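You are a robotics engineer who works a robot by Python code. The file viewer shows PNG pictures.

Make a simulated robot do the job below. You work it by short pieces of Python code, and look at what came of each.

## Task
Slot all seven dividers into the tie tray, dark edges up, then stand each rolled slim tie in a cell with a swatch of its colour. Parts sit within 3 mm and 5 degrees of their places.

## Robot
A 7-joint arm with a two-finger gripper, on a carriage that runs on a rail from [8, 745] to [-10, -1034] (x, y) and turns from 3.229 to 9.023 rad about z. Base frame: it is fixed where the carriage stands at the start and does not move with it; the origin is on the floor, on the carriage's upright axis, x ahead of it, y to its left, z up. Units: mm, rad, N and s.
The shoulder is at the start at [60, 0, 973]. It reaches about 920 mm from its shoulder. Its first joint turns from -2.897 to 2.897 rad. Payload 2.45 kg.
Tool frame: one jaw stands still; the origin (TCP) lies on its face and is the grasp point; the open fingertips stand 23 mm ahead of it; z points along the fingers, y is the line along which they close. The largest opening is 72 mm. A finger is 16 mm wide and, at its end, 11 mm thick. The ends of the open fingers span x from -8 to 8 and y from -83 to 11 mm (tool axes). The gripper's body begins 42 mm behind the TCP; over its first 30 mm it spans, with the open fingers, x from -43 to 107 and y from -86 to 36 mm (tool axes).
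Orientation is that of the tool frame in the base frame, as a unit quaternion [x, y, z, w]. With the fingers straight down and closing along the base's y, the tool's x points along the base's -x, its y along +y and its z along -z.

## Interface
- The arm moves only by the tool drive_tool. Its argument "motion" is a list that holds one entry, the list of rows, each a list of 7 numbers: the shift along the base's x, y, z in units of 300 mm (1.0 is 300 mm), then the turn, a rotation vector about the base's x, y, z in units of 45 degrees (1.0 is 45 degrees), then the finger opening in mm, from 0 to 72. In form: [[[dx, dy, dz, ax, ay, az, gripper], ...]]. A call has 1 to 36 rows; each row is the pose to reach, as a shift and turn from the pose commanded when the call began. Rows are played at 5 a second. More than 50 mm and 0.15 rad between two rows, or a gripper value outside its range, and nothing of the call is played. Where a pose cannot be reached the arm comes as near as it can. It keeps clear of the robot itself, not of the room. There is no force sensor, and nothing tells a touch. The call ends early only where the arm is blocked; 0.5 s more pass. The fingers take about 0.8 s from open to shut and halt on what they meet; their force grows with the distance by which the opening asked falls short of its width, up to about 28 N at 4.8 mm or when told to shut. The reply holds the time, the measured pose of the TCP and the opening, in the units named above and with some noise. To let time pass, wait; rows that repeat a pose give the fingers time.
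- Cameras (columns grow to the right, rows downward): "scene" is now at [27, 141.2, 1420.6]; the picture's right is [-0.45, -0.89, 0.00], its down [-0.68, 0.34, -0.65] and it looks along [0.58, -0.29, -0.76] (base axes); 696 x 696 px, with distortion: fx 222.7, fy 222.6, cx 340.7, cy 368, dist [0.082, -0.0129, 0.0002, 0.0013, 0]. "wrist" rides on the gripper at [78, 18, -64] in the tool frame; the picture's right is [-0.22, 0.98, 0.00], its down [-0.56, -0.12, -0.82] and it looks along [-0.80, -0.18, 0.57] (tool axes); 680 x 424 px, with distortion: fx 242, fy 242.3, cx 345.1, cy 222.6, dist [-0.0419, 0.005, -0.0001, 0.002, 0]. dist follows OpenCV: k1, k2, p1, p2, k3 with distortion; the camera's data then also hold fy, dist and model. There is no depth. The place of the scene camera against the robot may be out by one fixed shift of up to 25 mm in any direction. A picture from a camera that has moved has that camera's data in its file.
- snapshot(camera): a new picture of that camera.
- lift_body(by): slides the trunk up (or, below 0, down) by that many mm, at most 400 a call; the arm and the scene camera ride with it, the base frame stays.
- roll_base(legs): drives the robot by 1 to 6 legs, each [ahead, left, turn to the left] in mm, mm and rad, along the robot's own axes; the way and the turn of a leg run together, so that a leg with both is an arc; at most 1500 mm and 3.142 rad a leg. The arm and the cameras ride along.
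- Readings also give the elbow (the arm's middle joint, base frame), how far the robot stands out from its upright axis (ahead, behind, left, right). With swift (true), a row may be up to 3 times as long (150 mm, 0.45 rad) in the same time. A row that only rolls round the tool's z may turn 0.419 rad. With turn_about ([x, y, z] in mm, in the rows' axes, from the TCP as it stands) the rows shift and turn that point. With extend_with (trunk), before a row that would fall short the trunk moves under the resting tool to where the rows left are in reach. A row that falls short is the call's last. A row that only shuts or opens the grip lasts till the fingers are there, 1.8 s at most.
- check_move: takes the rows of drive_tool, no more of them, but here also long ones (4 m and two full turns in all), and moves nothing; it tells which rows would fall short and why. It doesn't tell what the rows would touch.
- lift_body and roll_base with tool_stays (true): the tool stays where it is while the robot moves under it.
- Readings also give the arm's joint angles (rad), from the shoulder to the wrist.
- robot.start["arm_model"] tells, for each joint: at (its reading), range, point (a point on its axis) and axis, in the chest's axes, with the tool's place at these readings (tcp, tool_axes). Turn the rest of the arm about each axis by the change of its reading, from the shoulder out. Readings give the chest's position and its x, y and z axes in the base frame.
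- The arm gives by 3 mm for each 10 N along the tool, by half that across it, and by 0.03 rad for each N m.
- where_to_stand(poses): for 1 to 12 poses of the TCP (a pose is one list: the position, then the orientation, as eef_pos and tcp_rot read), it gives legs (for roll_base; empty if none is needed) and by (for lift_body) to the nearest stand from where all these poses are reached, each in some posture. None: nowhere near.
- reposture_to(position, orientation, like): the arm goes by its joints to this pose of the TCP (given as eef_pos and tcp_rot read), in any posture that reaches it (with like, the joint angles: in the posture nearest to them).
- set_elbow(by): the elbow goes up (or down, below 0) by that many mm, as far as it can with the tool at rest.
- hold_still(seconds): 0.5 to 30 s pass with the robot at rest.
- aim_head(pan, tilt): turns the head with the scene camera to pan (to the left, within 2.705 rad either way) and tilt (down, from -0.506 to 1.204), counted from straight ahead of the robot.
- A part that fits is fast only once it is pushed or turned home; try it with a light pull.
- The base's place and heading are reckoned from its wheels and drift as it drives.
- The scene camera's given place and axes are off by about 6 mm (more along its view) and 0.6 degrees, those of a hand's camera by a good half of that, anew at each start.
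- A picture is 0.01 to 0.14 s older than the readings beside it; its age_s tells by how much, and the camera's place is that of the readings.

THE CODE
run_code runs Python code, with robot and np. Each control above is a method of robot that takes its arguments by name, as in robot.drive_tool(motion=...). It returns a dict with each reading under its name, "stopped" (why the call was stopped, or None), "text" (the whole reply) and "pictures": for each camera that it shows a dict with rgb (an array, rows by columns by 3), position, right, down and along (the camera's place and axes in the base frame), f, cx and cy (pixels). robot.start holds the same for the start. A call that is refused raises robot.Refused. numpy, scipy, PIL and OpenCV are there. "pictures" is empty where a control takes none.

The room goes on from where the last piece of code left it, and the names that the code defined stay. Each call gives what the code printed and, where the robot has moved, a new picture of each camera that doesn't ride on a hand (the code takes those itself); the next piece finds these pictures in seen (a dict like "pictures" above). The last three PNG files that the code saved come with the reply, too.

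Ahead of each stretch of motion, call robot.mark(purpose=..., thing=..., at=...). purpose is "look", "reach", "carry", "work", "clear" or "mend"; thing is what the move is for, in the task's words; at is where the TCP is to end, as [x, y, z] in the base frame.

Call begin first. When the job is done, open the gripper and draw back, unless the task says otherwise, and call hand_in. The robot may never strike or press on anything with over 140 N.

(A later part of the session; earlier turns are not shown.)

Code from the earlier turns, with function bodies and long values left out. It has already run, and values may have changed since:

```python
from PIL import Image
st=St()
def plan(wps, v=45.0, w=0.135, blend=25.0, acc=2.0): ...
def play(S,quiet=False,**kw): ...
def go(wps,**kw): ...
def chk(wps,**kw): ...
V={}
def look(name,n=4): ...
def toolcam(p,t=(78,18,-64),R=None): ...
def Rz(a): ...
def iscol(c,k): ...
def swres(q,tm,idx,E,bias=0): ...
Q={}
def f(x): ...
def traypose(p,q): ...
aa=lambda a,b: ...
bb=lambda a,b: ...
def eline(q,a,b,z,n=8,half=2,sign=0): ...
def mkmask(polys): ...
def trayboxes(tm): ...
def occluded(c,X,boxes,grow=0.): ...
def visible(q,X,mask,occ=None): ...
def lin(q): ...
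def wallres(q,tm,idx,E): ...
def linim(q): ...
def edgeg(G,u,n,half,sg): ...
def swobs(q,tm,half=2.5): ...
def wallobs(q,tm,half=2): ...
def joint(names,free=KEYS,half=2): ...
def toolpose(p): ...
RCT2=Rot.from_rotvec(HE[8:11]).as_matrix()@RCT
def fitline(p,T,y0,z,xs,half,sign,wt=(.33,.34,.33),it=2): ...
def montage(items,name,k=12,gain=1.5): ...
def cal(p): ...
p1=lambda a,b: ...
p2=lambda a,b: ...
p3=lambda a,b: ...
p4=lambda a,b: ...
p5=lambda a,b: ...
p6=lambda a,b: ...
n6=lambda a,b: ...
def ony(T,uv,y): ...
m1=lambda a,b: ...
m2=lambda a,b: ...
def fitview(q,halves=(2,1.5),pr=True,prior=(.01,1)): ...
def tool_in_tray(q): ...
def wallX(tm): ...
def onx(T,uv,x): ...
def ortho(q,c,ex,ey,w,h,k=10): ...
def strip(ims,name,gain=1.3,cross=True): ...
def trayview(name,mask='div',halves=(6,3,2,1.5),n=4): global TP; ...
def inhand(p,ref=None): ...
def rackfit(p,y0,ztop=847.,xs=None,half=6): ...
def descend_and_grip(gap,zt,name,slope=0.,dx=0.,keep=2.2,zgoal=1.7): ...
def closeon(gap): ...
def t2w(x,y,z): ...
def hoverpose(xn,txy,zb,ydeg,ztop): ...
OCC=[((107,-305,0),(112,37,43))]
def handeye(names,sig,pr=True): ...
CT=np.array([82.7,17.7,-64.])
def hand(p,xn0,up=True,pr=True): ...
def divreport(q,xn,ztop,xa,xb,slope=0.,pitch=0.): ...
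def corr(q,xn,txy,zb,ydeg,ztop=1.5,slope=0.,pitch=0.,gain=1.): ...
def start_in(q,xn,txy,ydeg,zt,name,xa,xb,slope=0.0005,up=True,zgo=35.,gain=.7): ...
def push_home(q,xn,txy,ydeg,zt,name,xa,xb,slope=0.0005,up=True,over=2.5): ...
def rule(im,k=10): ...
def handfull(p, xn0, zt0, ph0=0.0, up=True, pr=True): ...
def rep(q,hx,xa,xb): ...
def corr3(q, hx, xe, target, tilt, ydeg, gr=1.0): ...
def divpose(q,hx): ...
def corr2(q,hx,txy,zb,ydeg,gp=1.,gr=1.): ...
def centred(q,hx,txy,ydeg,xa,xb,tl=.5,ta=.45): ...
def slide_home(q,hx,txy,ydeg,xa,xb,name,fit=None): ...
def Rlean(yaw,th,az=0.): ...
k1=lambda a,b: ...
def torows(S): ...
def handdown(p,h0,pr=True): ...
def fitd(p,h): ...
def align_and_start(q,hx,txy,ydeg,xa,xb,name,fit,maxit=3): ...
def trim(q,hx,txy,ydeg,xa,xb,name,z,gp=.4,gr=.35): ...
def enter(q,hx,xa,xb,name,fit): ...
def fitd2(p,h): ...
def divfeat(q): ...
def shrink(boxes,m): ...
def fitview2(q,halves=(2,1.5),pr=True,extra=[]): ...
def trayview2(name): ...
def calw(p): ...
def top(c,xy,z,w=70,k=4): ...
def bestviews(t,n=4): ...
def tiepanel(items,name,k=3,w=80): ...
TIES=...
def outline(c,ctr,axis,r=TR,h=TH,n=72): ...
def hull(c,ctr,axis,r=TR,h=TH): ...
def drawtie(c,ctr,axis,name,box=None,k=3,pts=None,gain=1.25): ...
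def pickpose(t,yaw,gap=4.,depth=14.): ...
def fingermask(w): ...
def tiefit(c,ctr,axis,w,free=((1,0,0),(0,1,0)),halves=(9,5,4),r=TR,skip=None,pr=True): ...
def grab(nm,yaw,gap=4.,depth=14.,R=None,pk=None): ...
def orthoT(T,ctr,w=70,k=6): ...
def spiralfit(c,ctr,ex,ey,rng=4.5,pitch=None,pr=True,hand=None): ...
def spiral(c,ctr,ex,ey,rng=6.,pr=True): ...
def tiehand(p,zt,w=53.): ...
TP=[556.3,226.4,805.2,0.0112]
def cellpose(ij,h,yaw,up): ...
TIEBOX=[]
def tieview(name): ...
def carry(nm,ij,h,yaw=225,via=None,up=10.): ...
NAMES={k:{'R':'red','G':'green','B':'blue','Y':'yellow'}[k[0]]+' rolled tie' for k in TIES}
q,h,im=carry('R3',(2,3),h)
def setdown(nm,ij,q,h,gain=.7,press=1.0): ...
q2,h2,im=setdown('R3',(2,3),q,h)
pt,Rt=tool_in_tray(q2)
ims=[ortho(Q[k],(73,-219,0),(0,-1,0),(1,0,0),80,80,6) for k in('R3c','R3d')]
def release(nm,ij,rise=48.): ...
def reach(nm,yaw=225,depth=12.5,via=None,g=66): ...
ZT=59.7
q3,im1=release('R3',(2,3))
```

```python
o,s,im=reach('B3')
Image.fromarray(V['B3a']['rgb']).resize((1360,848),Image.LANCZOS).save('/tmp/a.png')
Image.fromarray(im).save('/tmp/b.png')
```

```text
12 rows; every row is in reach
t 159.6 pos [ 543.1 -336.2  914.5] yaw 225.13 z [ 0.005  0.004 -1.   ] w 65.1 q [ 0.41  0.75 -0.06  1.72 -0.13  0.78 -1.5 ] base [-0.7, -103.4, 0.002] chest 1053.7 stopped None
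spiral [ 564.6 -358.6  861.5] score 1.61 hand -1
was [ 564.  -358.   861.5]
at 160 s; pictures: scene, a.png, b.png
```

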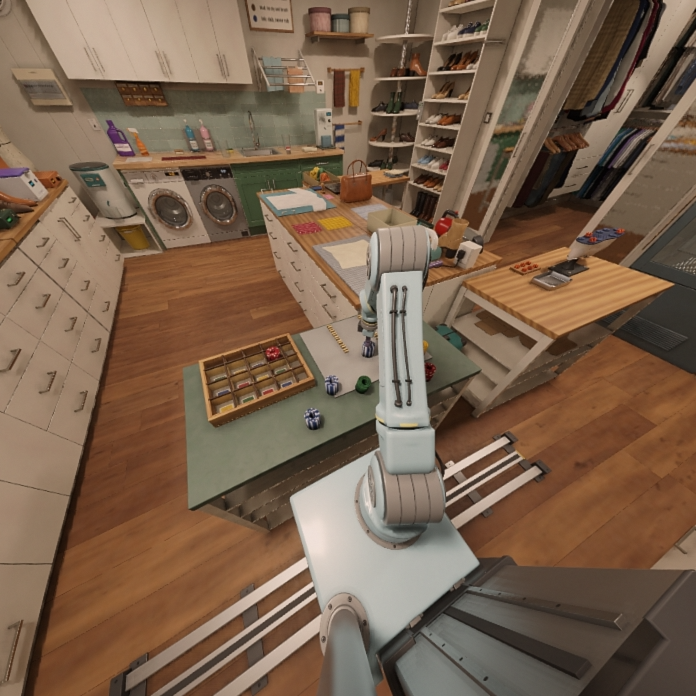

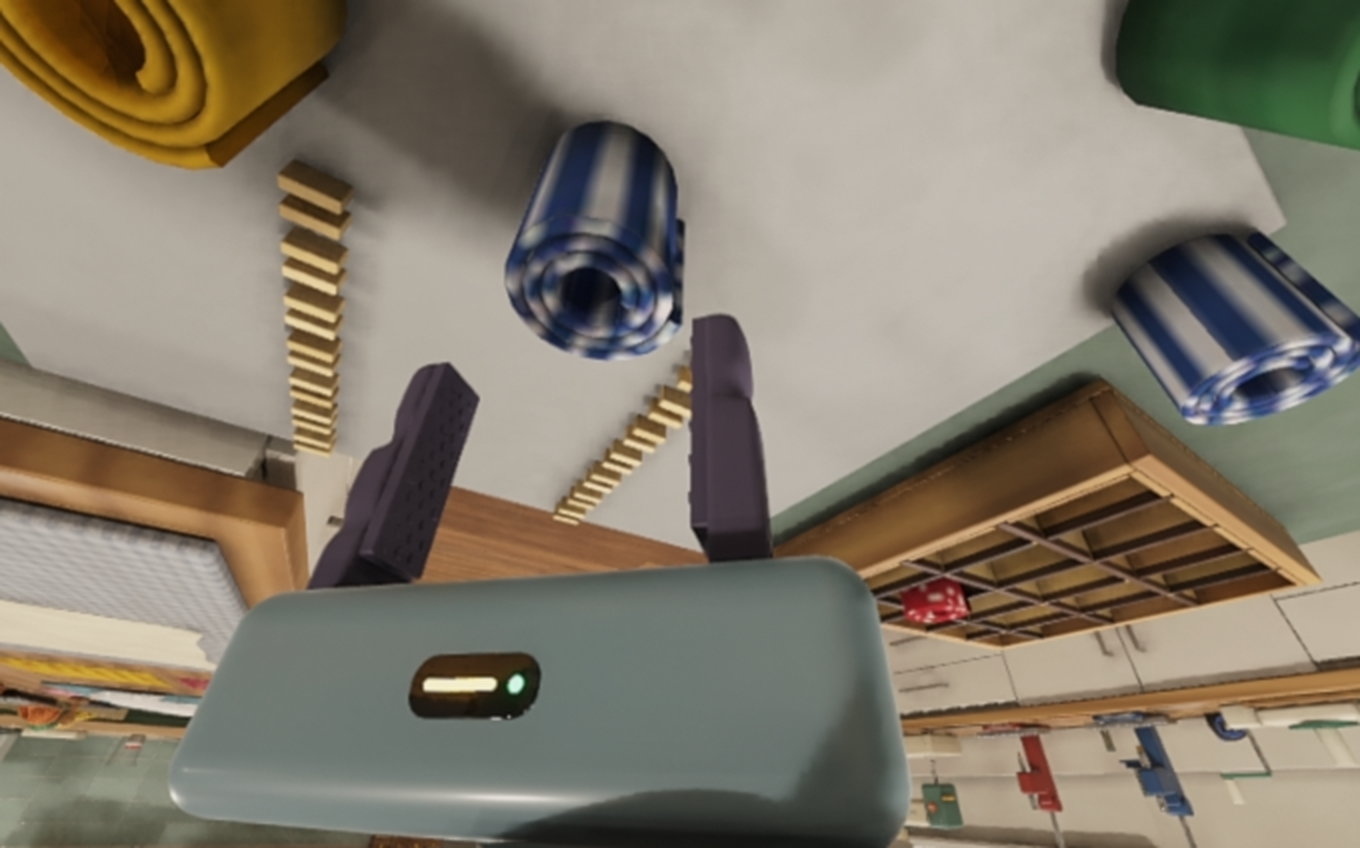

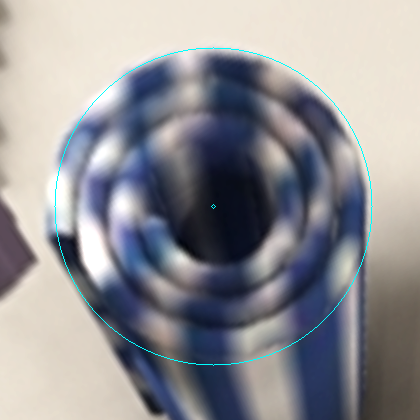

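```python
def take(nm,o,depth=12.5,yaw=225):
    TIES[nm]=np.array(o); r,p=grab(nm,yaw,4.5,depth); zt=toolpose(p)[0][2]-o[2]
    h,im=tiehand(p,zt,r['gripper_width']); print('zt',round(zt,1)); return h,im
h,im=take('B3',o)
Image.fromarray(V['B3b']['rgb']).resize((1360,848),Image.LANCZOS).save('/tmp/a.png')
Image.fromarray(im).save('/tmp/b.png')
```

```text
t 161.2 pos [ 544.6 -339.6  873.4] yaw 225.03 z [ 0.003  0.003 -1.   ] w 52.6 q [ 0.42  0.83 -0.05  1.72 -0.11  0.7  -1.48] base [-0.7, -103.4, 0.002] chest 1053.7 stopped None
spiral [ -0.45 -27.05   9.89] score 1.69 hand -1
in hand [ -0.03 -26.3    9.52]
zt 9.9
at 161 s; pictures: scene, a.png, b.png
```

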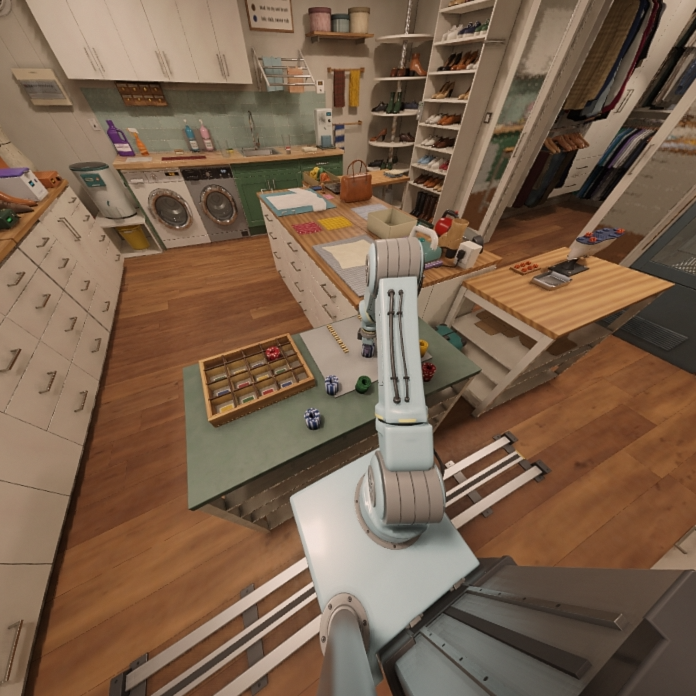

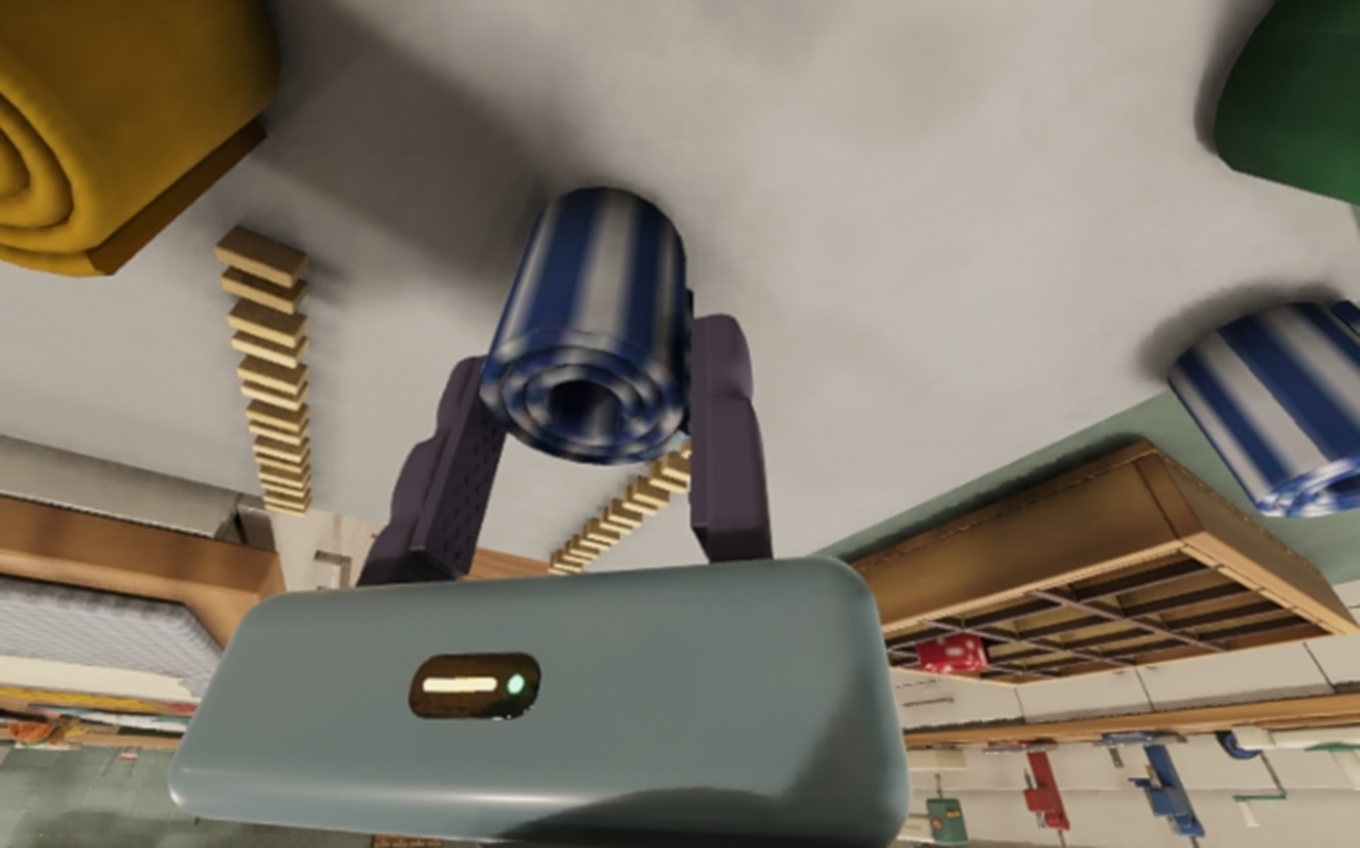

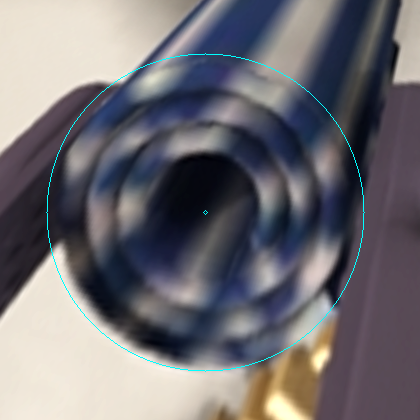

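```python
def carry(nm,ij,h,yaw=225,via=None,up=9.):
    p0=st.p.copy(); ph,Rh=cellpose(ij,h,yaw,up); ph=ph+COFF; robot.mark(purpose='carry',thing=NAMES[nm],at=[float(a) for a in ph-[0,0,up]])
    zc=955.; d=ph-p0; d[2]=0; d/=np.linalg.norm(d)
    wps=[(p0+[0,0,30],st.R,40,25),(np.r_[p0[:2]+d[:2]*5,zc],st.R,40,42)]+(via or [])+[(np.r_[ph[:2]-d[:2]*5,zc+2],Rh,40),(ph+[0,0,42],Rh,40,32),(ph,Rh,40,20)]
    chk(wps); r=go(wps)
    q=tieview(nm+'c'); h2,im=tiehand(V[nm+'c'],h[2],r['gripper_width']); pt,Rt=tool_in_tray(q); o=pt+Rt@h2
    print('tie top in tray, from cell centre',(o-[73*ij[0],-73*ij[1],ZT]).round(2),'axis',Rt[:,2].round(3))
    return q,h2,im
COFF=np.zeros(3)
q,h2,im=carry('B3',(2,2),h)
Image.fromarray(V['B3c']['rgb']).resize((1360,848),Image.LANCZOS).save('/tmp/a.png'); print(st.p)
```

```text
18 rows; every row is in reach
t 165.0 pos [682.9 100.6 883.1] yaw 225.39 z [ 0.004  0.002 -1.   ] w 52.6 q [-0.36  1.05 -0.1   1.15 -0.2   1.11 -0.84] base [-0.7, -103.4, 0.002] chest 1052.8 stopped None
n 33 83 207 mad 0.070 dx [0.04 0.01 0.01] dr [-0.1  0.2  0.1] div offs [-0.3   0.16  0.05  0.22  0.34 -0.14  0.52]
tray at [555.3 225.  806.1] [-0.4  0.1 12.5]
spiral [ -0.15 -26.9    9.52] score 1.71 hand -1
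in hand [  0.18 -26.3    9.22]
tie top in tray, from cell centre [-1.95 -1.5   7.85] axis [ 0.001  0.001 -1.   ]
[685.09966401 100.40895628 883.42020442]
at 165 s; pictures: scene, a.png
```

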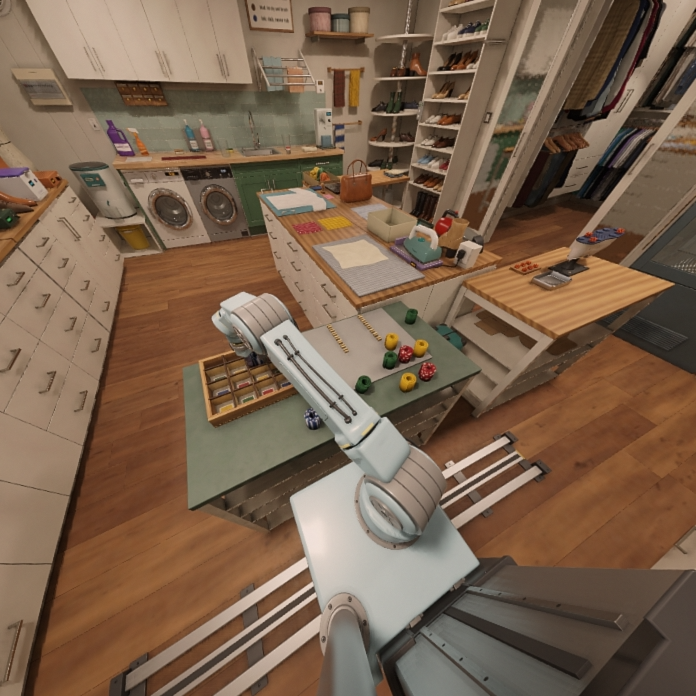

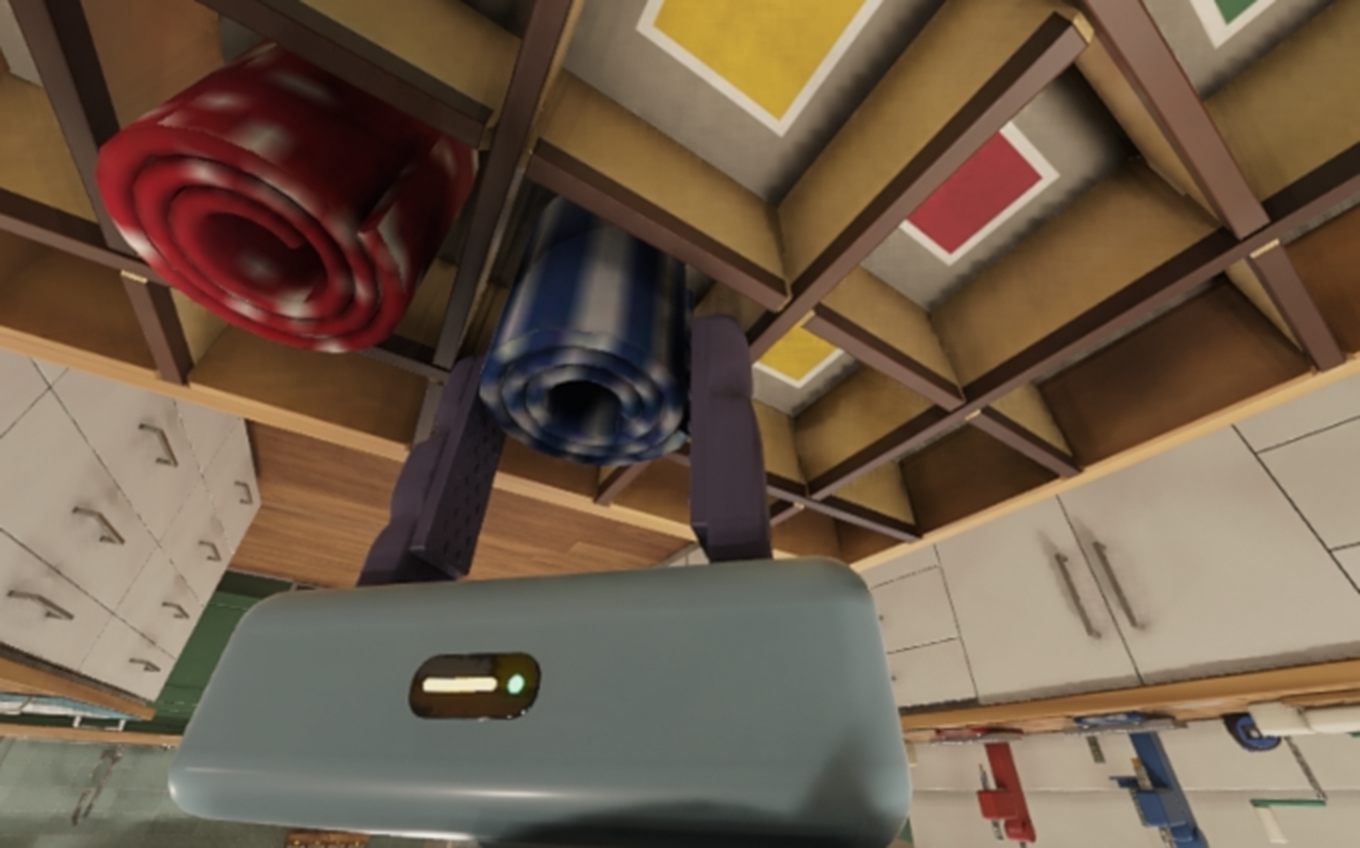

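```python
def setdown(nm,ij,q,h,gain=.85,press=.8):
    pt,Rt=tool_in_tray(q); o=pt+Rt@h; e=o-[73*ij[0],-73*ij[1],ZT]; lag=st.p-np.array(st.last['eef_pos'])
    e=Rz(TP[3])@e; d=np.r_[-gain*(e[:2]+.5*lag[:2]),-(e[2]+lag[2]+press)]; print('d',d.round(2))
    p1=st.p+d
    r=go([(st.p+[d[0],d[1],d[2]*.5],st.R,40,6),(p1,st.R,40,4)],acc=1.5)
    q2=tieview(nm+'d'); h2,im=tiehand(V[nm+'d'],h[2],r['gripper_width']); pt,Rt=tool_in_tray(q2); o=pt+Rt@h2; e=o-[73*ij[0],-73*ij[1],ZT]
    print('set: from cell centre',e.round(2),'axis',Rt[:,2].round(3),'lag',(st.p-r['eef_pos']).round(1))
    return q2,h2,e
q2,h2,e=setdown('B3',(2,2),q,h2)
if np.hypot(*e[:2])<2 and abs(e[2])<1.5:
    q3,im1=release('B3',(2,2))
    Image.fromarray(V['B3e']['rgb']).resize((1360,848),Image.LANCZOS).save('/tmp/a.png')
    Image.fromarray(im1).save('/tmp/b.png')
```

```text
d [ 0.7   1.37 -8.97]
t 166.0 pos [686.  101.1 873.6] yaw 225.54 z [ 0.002  0.001 -1.   ] w 52.6 q [-0.36  1.07 -0.09  1.14 -0.19  1.1  -0.84] base [-0.7, -103.4, 0.002] chest 1052.8 stopped None
n 32 82 203 mad 0.069 dx [ 0.04 -0.   -0.  ] dr [-0.   0.1  0.4] div offs [-0.29  0.16  0.03  0.23  0.37 -0.52  0.49]
tray at [556.1 224.3 806.1] [ 0.8  0.6 12.7]
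spiral [  0.15 -26.6    9.22] score 1.70 hand -1
in hand [  0.32 -26.3    9.07]
set: from cell centre [-0.45 -0.36  0.01] axis [ 0.002  0.001 -1.   ] lag [-0.2  0.7  0.8]
t 168.3 pos [684.3 103.2 919.4] yaw 225.64 z [ 0.     0.004 -1.   ] w 65.9 q [-0.36  1.   -0.1   1.12 -0.23  1.2  -0.87] base [-0.7, -103.4, 0.002] chest 1052.8 stopped None
n 57 118 229 mad 0.083 dx [-0.21  0.12 -0.08] dr [-0.1 -0.8 -0.7] div offs [-0.46  0.01  0.21 -0.15  0.02 -0.66  0.32]
tray at [557.9 226.1 805.3] [-0.1  0.9 13.4]
spiral [ 146.45 -147.2    59.7 ] score 1.74 hand -1
standing, from cell centre [ 0.45 -1.2 ]
at 168 s; pictures: scene, a.png, b.png
```

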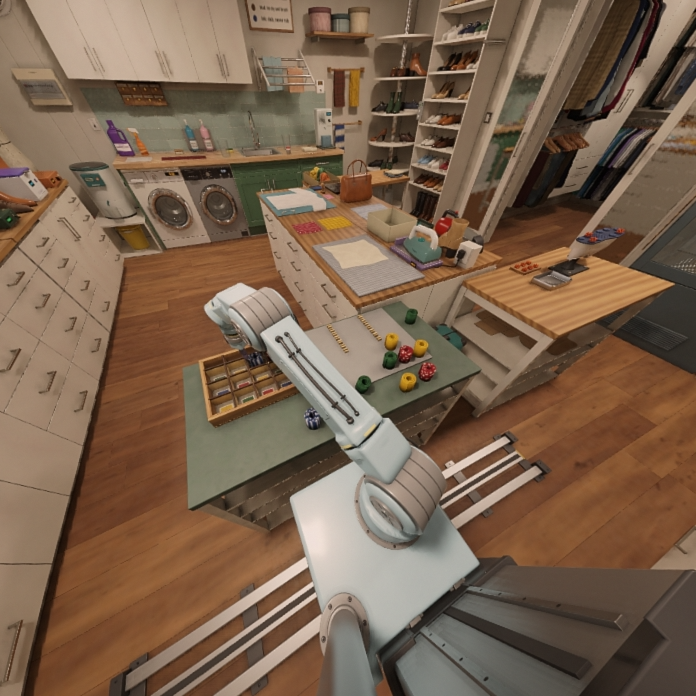

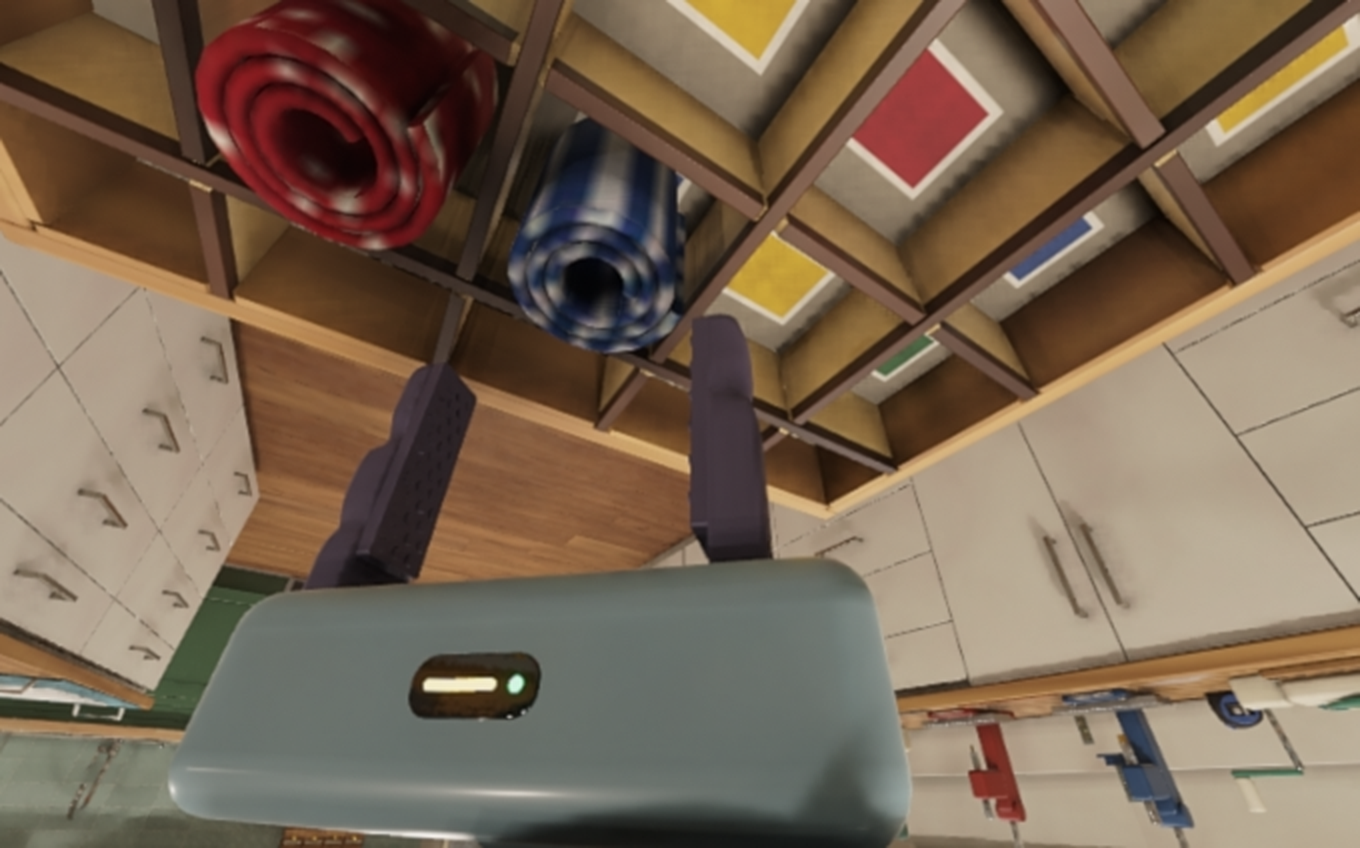

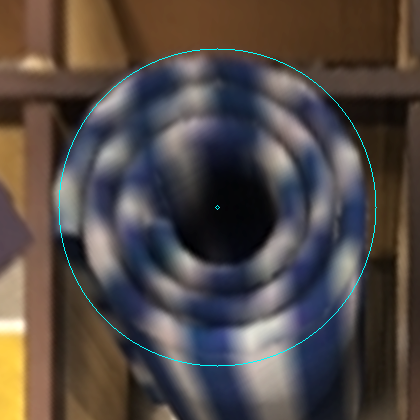

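```python
def pic(k,im=None):
    Image.fromarray(V[k]['rgb']).resize((1020,636),Image.LANCZOS).save('/tmp/a.png')
    if im is not None: Image.fromarray(im).save('/tmp/b.png')
o,s,im=reach('Y3'); pic('Y3a',im)
```

```text
16 rows; every row is in reach
t 172.0 pos [ 534.3 -447.1  915.3] yaw 224.92 z [-0.001  0.002 -1.   ] w 65.9 q [ 0.6   0.84 -0.05  1.5  -0.19  0.93 -1.7 ] base [-0.7, -103.4, 0.002] chest 1052.9 stopped None
spiral [ 556.45 -468.9   861.5 ] score 1.61 hand -1
was [ 556.  -469.5  861.5]
at 172 s; pictures: scene, a.png, b.png
```

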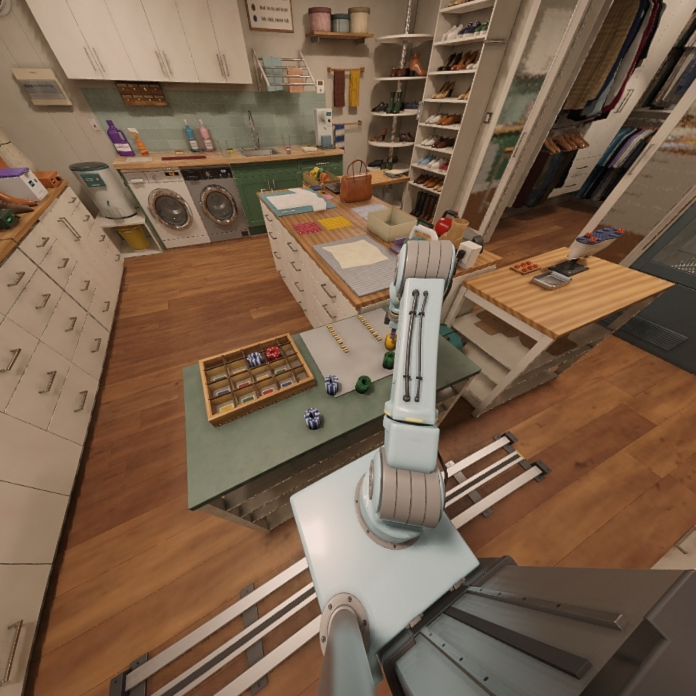

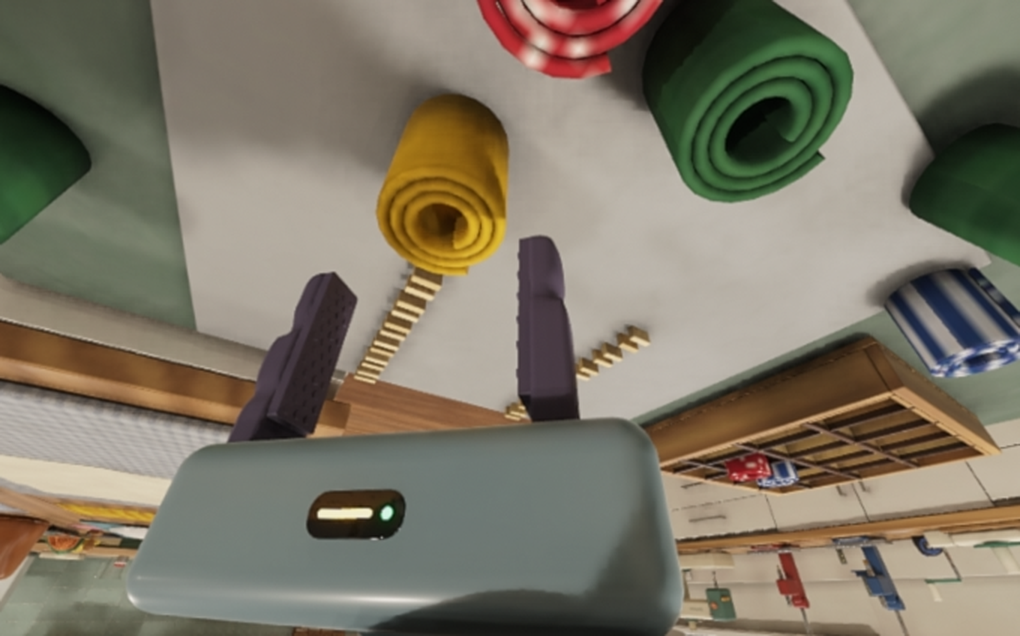

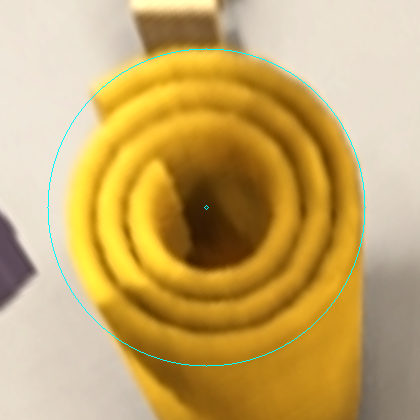

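```python
def move_tie(nm,o,ij,via=None):
    h,im=take(nm,o); w=st.last['gripper_width']
    if not(50.5<w<54.5 and abs(h[0])<2.5): pic(nm+'b',im); print('check grip'); return
    q,h2,im=carry(nm,ij,h,via=via); pt,Rt=tool_in_tray(q); e=pt+Rt@h2-[73*ij[0],-73*ij[1],ZT]
    if np.hypot(*e[:2])>4.5 or not 5<e[2]<12: pic(nm+'c',im); print('check carry'); return
    q2,h2,e=setdown(nm,ij,q,h2)
    if np.hypot(*e[:2])>2 or abs(e[2])>1.6: pic(nm+'d'); print('check set'); return
    q3,im1=release(nm,ij); pic(nm+'e',im1)
COFF=np.array([.3,1.,0])
move_tie('Y3',o,(2,1))
```

```text
t 173.4 pos [ 535.4 -447.2  872.6] yaw 225.03 z [-0.002  0.006 -1.   ] w 52.4 q [ 0.6   0.92 -0.04  1.5  -0.17  0.85 -1.67] base [-0.7, -103.4, 0.002] chest 1052.9 stopped None
spiral [ -3.45 -28.6   11.69] score 1.73 hand -1
in hand [ -2.11 -26.2   10.52]
zt 11.7
22 rows; every row is in reach
t 178.3 pos [683.  173.3 883.9] yaw 225.43 z [-0.003  0.003 -1.   ] w 52.4 q [-0.45  1.13 -0.08  0.96 -0.26  1.24 -0.76] base [-0.7, -103.4, 0.002] chest 1055.4 stopped None
n 30 112 102 mad 0.082 dx [-0.18  0.11 -0.05] dr [-0.2 -0.7 -1.6] div offs [-0.2   0.2   0.27 -0.04 -0.17  0.    0.27]
tray at [556.7 224.8 805. ] [-1.9  0.5 11.8]
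spiral [ -2.25 -27.85  10.52] score 1.97 hand -1
in hand [ -1.33 -26.2    9.71]
tie top in tray, from cell centre [0.4  0.1  8.79] axis [-0.002  0.003 -1.   ]
d [ -0.42   0.11 -10.1 ]
t 179.3 pos [684.2 173.2 875.1] yaw 225.43 z [-0.002  0.004 -1.   ] w 52.4 q [-0.44  1.14 -0.08  0.97 -0.25  1.22 -0.76] base [-0.7, -103.4, 0.002] chest 1055.4 stopped None
n 30 106 108 mad 0.102 dx [-0.2   0.03 -0.05] dr [ 0.2 -0.8 -1.7] div offs [-0.15  0.18  0.22 -0.04 -0.03  0.    0.31]
tray at [556.2 225.7 805.4] [-0.8  2.2 15.1]
spiral [ -1.35 -27.25   9.71] score 2.06 hand -1
in hand [ -0.76 -26.2    9.19]
set: from cell centre [-0.29 -0.8  -0.72] axis [ 0.     0.004 -1.   ] lag [-1.4 -0.2 -0.8]
t 181.2 pos [680.3 174.4 923. ] yaw 225.80 z [ 0.007  0.003 -1.   ] w 65.4 q [-0.45  1.06 -0.08  0.98 -0.28  1.29 -0.78] base [-0.7, -103.4, 0.002] chest 1055.4 stopped None
n 35 109 110 mad 0.082 dx [-0.29  0.05 -0.04] dr [-0.  -1.2 -1.4] div offs [-0.47  0.26  0.15  0.46 -0.26  0.    0.31]
tray at [556.9 226.  804.7] [-1.7 -0.3 10.1]
spiral [146.15 -74.95  59.7 ] score 2.03 hand -1
standing, from cell centre [ 0.15 -1.95]
at 181 s; pictures: scene, a.png, b.png
```

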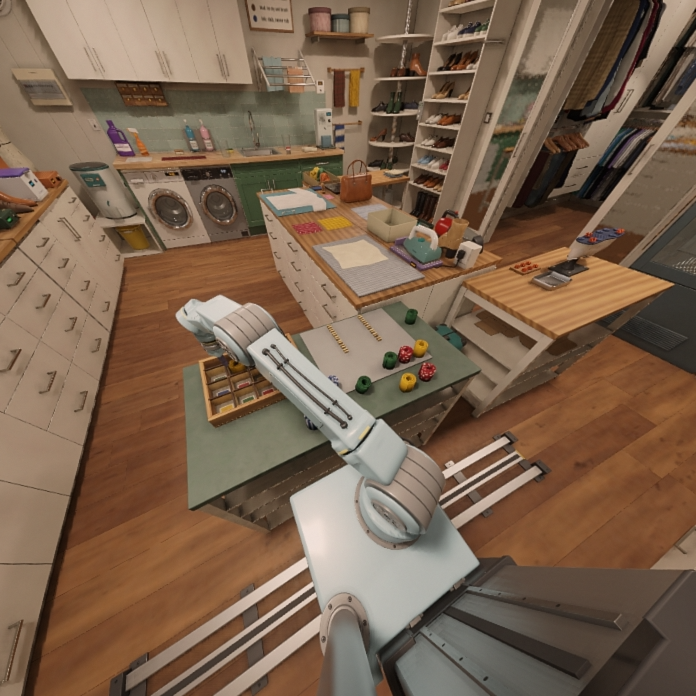

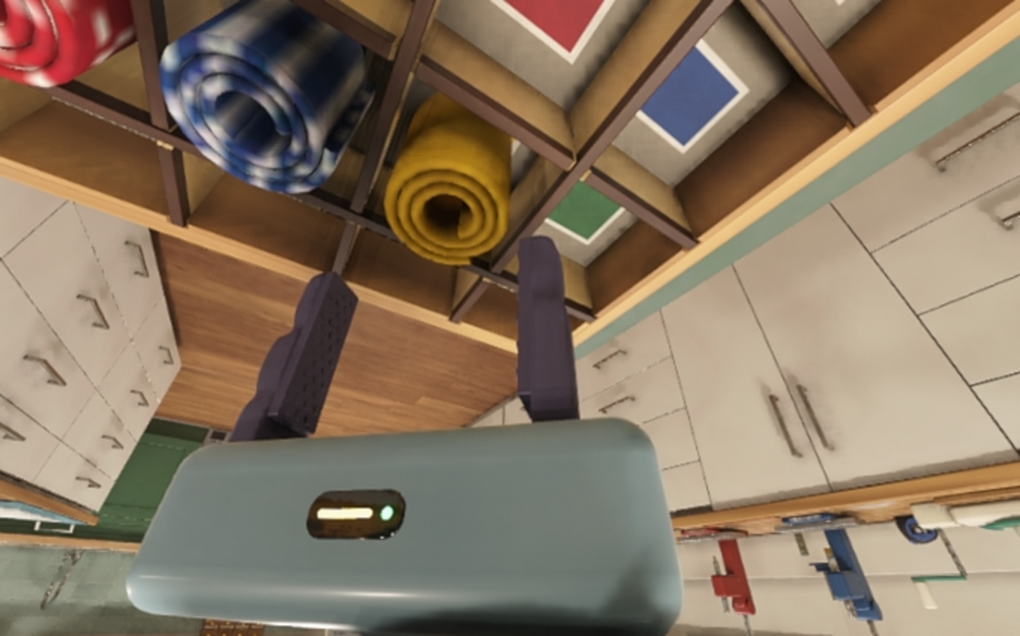

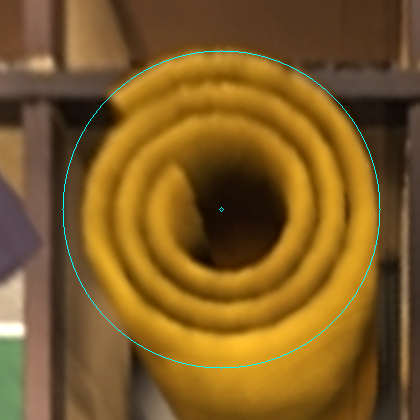

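```python
def tiehand(p,zt,w=53.):
    T=toolcam(p,CT,RCT2); o,s,im=spiral(T,(0,-w/2,zt),(0,1,0),(1,0,0))
    k=(CT[1]+w/2)/(CT[1]-o[1]); k=1+.85*(k-1); h=CT+(o-CT)*k; h[1]=-w/2; print('in hand',h.round(2)); return h,im
ZT=60.1
def take(nm,o,depth=13,yaw=225):
    TIES[nm]=np.array(o); r,p=grab(nm,yaw,4.5,depth); zt=r['eef_pos'][2]-o[2]-1
    h,im=tiehand(p,zt,r['gripper_width']); print('zt',round(zt,1)); return h,im
for k in ['G2','B2','R2','Y2','Y1','G1','R1','G3','B1']:
    TIES[k]=np.array(TIES[k],float)+[0,0,1.5]
print({k:np.round(v,1).tolist() for k,v in TIES.items()})
o,s,im=reach('G2'); pic('G2a',im)
```

```text
{'B1': [375.5, -27.0, 856.0], 'B2': [466.0, -139.0, 863.0], 'G1': [411.0, -245.0, 858.5], 'B3': [564.6, -358.6, 861.5], 'G2': [469.0, -401.0, 863.0], 'R2': [465.5, -475.0, 863.0], 'Y2': [467.0, -551.0, 863.0], 'Y3': [556.4, -468.9, 861.5], 'Y1': [349.0, -400.5, 856.0], 'R1': [356.0, -498.0, 856.0], 'G3': [668.0, -664.0, 856.0], 'R3': [807.6, -150.4, 861.5]}
16 rows; every row is in reach
t 184.9 pos [ 447.8 -378.2  916.5] yaw 225.18 z [ 0.005  0.004 -1.   ] w 65.4 q [ 0.61  0.65 -0.02  1.95 -0.13  0.63 -1.6 ] base [-0.7, -103.4, 0.002] chest 1055.8 stopped None
spiral [ 466.75 -400.55  863.  ] score 1.92 hand -1
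was [ 469. -401.  863.]
at 185 s; pictures: scene, a.png, b.png
```

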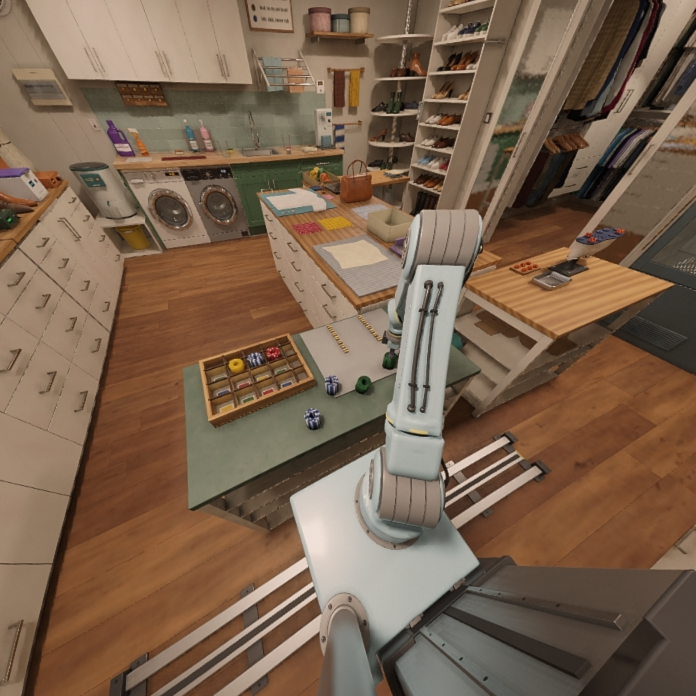

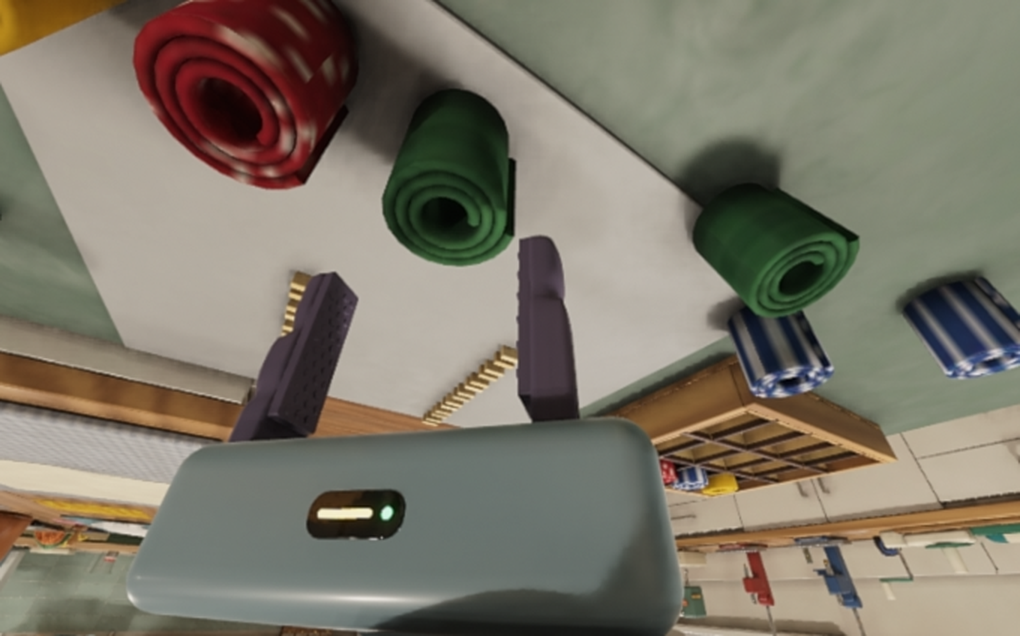

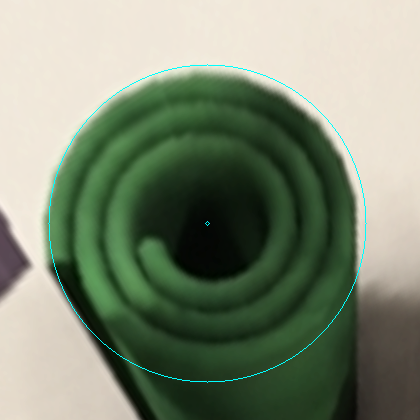

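```python
ph,Rh=cellpose((2,0),np.array([0.7,-26.3,9.]),225,9); print(ph)
chk([(np.r_[ph[:2],957],Rh,40),(ph,Rh,40),(ph-[0,0,10],Rh,40)])
```

```text
[683.9762201  246.92311406 883.3       ]
19 rows; every row is in reach
at 185 s; pictures: scene
```

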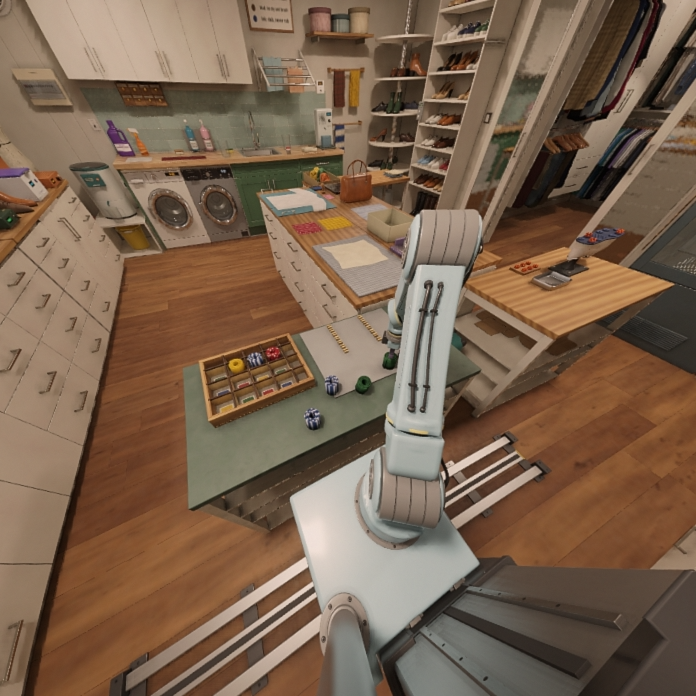

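```python
move_tie('G2',o,(2,0))
```

```text
t 186.5 pos [ 446.4 -379.9  876. ] yaw 224.92 z [ 0.004  0.006 -1.   ] w 52.7 q [ 0.62  0.74 -0.01  1.95 -0.1   0.52 -1.57] base [-0.7, -103.4, 0.002] chest 1055.8 stopped None
spiral [ -1.35 -27.4   12.  ] score 1.89 hand -1
in hand [  0.31 -26.35  10.5 ]
zt 12.0
23 rows; every row is in reach
t 191.6 pos [686.5 247.  884.8] yaw 225.28 z [ 0.003  0.003 -1.   ] w 52.7 q [-0.52  1.27 -0.06  0.64 -0.36  1.46 -0.72] base [-0.7, -103.4, 0.002] chest 1055.3 stopped None
n 9 74 35 mad 0.061 dx [-0.39  0.34 -0.37] dr [-0.7 -2.7 -2.2] div offs [ 0.    0.27  0.56 -0.04  0.    0.    0.  ]
tray at [556.4 224.3 806.5] [-0.   2.7 13.4]
spiral [  0.15 -26.5   10.5 ] score 1.75 hand -1
in hand [  0.39 -26.35  10.28]
tie top in tray, from cell centre [ 2.44 -0.    7.27] axis [ 0.003  0.003 -1.   ]
d [-1.   -0.31 -8.07]
t 192.7 pos [684.  246.9 876.2] yaw 225.39 z [ 0.006  0.002 -1.   ] w 52.7 q [-0.52  1.27 -0.06  0.66 -0.35  1.42 -0.71] base [-0.7, -103.4, 0.002] chest 1055.4 stopped None
n 11 76 33 mad 0.063 dx [-0.3   0.22 -0.28] dr [-0.1 -2.2 -1.9] div offs [-0.    0.36  0.23 -0.08  0.    0.    0.  ]
tray at [555.9 225.9 805.2] [ 0.3 -0.  13. ]
spiral [  0.45 -26.35  10.28] score 1.76 hand -1
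in hand [  0.45 -26.35  10.28]
set: from cell centre [ 0.29 -0.35  0.11] axis [ 0.004  0.003 -1.   ] lag [-1.   0.5  0.5]
t 194.6 pos [681.8 247.7 923.9] yaw 225.43 z [ 0.003  0.003 -1.   ] w 65.3 q [-0.53  1.2  -0.06  0.66 -0.38  1.51 -0.74] base [-0.7, -103.4, 0.002] chest 1055.3 stopped None
n 7 67 55 mad 0.043 dx [ 0.04 -0.15  0.09] dr [0.6 0.3 0.1] div offs [-0.    0.39  0.54 -0.18 -0.    0.    0.03]
tray at [557.  226.4 804.9] [-1.3 -0.6  7.9]
spiral [147.35  -0.15  60.1 ] score 1.95 hand -1
standing, from cell centre [ 1.35 -0.15]
at 195 s; pictures: scene, a.png, b.png
```

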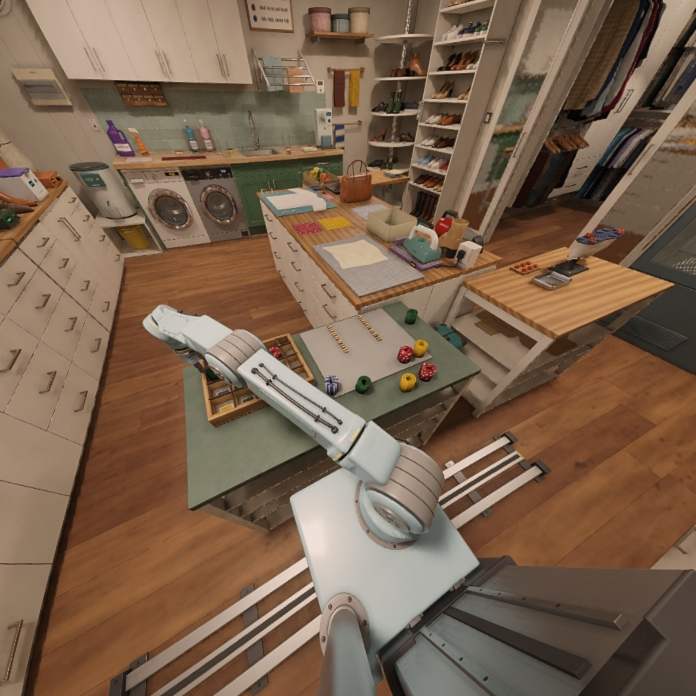

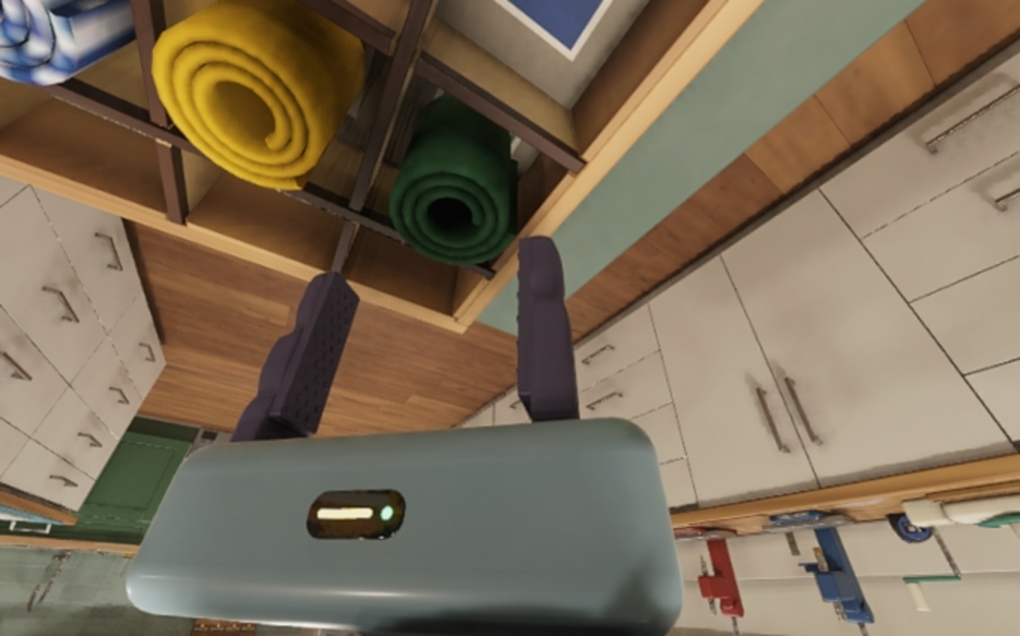

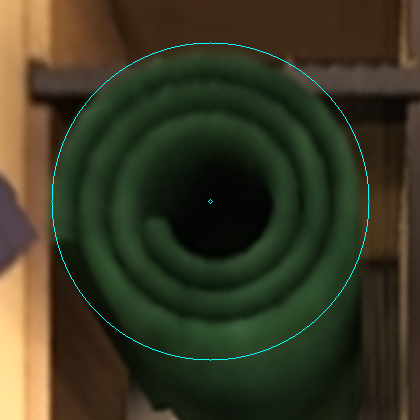

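```python
o,s,im=reach('B2'); pic('B2a',im)
```

```text
13 rows; every row is in reach
t 197.6 pos [ 445.1 -117.6  915.1] yaw 224.92 z [ 0.001  0.003 -1.   ] w 65.3 q [ 0.04  0.52  0.    2.26 -0.1   0.42 -0.93] base [-0.7, -103.4, 0.002] chest 1053.5 stopped None
spiral [ 464.35 -140.95  863.  ] score 1.80 hand -1
was [ 466. -139.  863.]
at 198 s; pictures: scene, a.png, b.png
```

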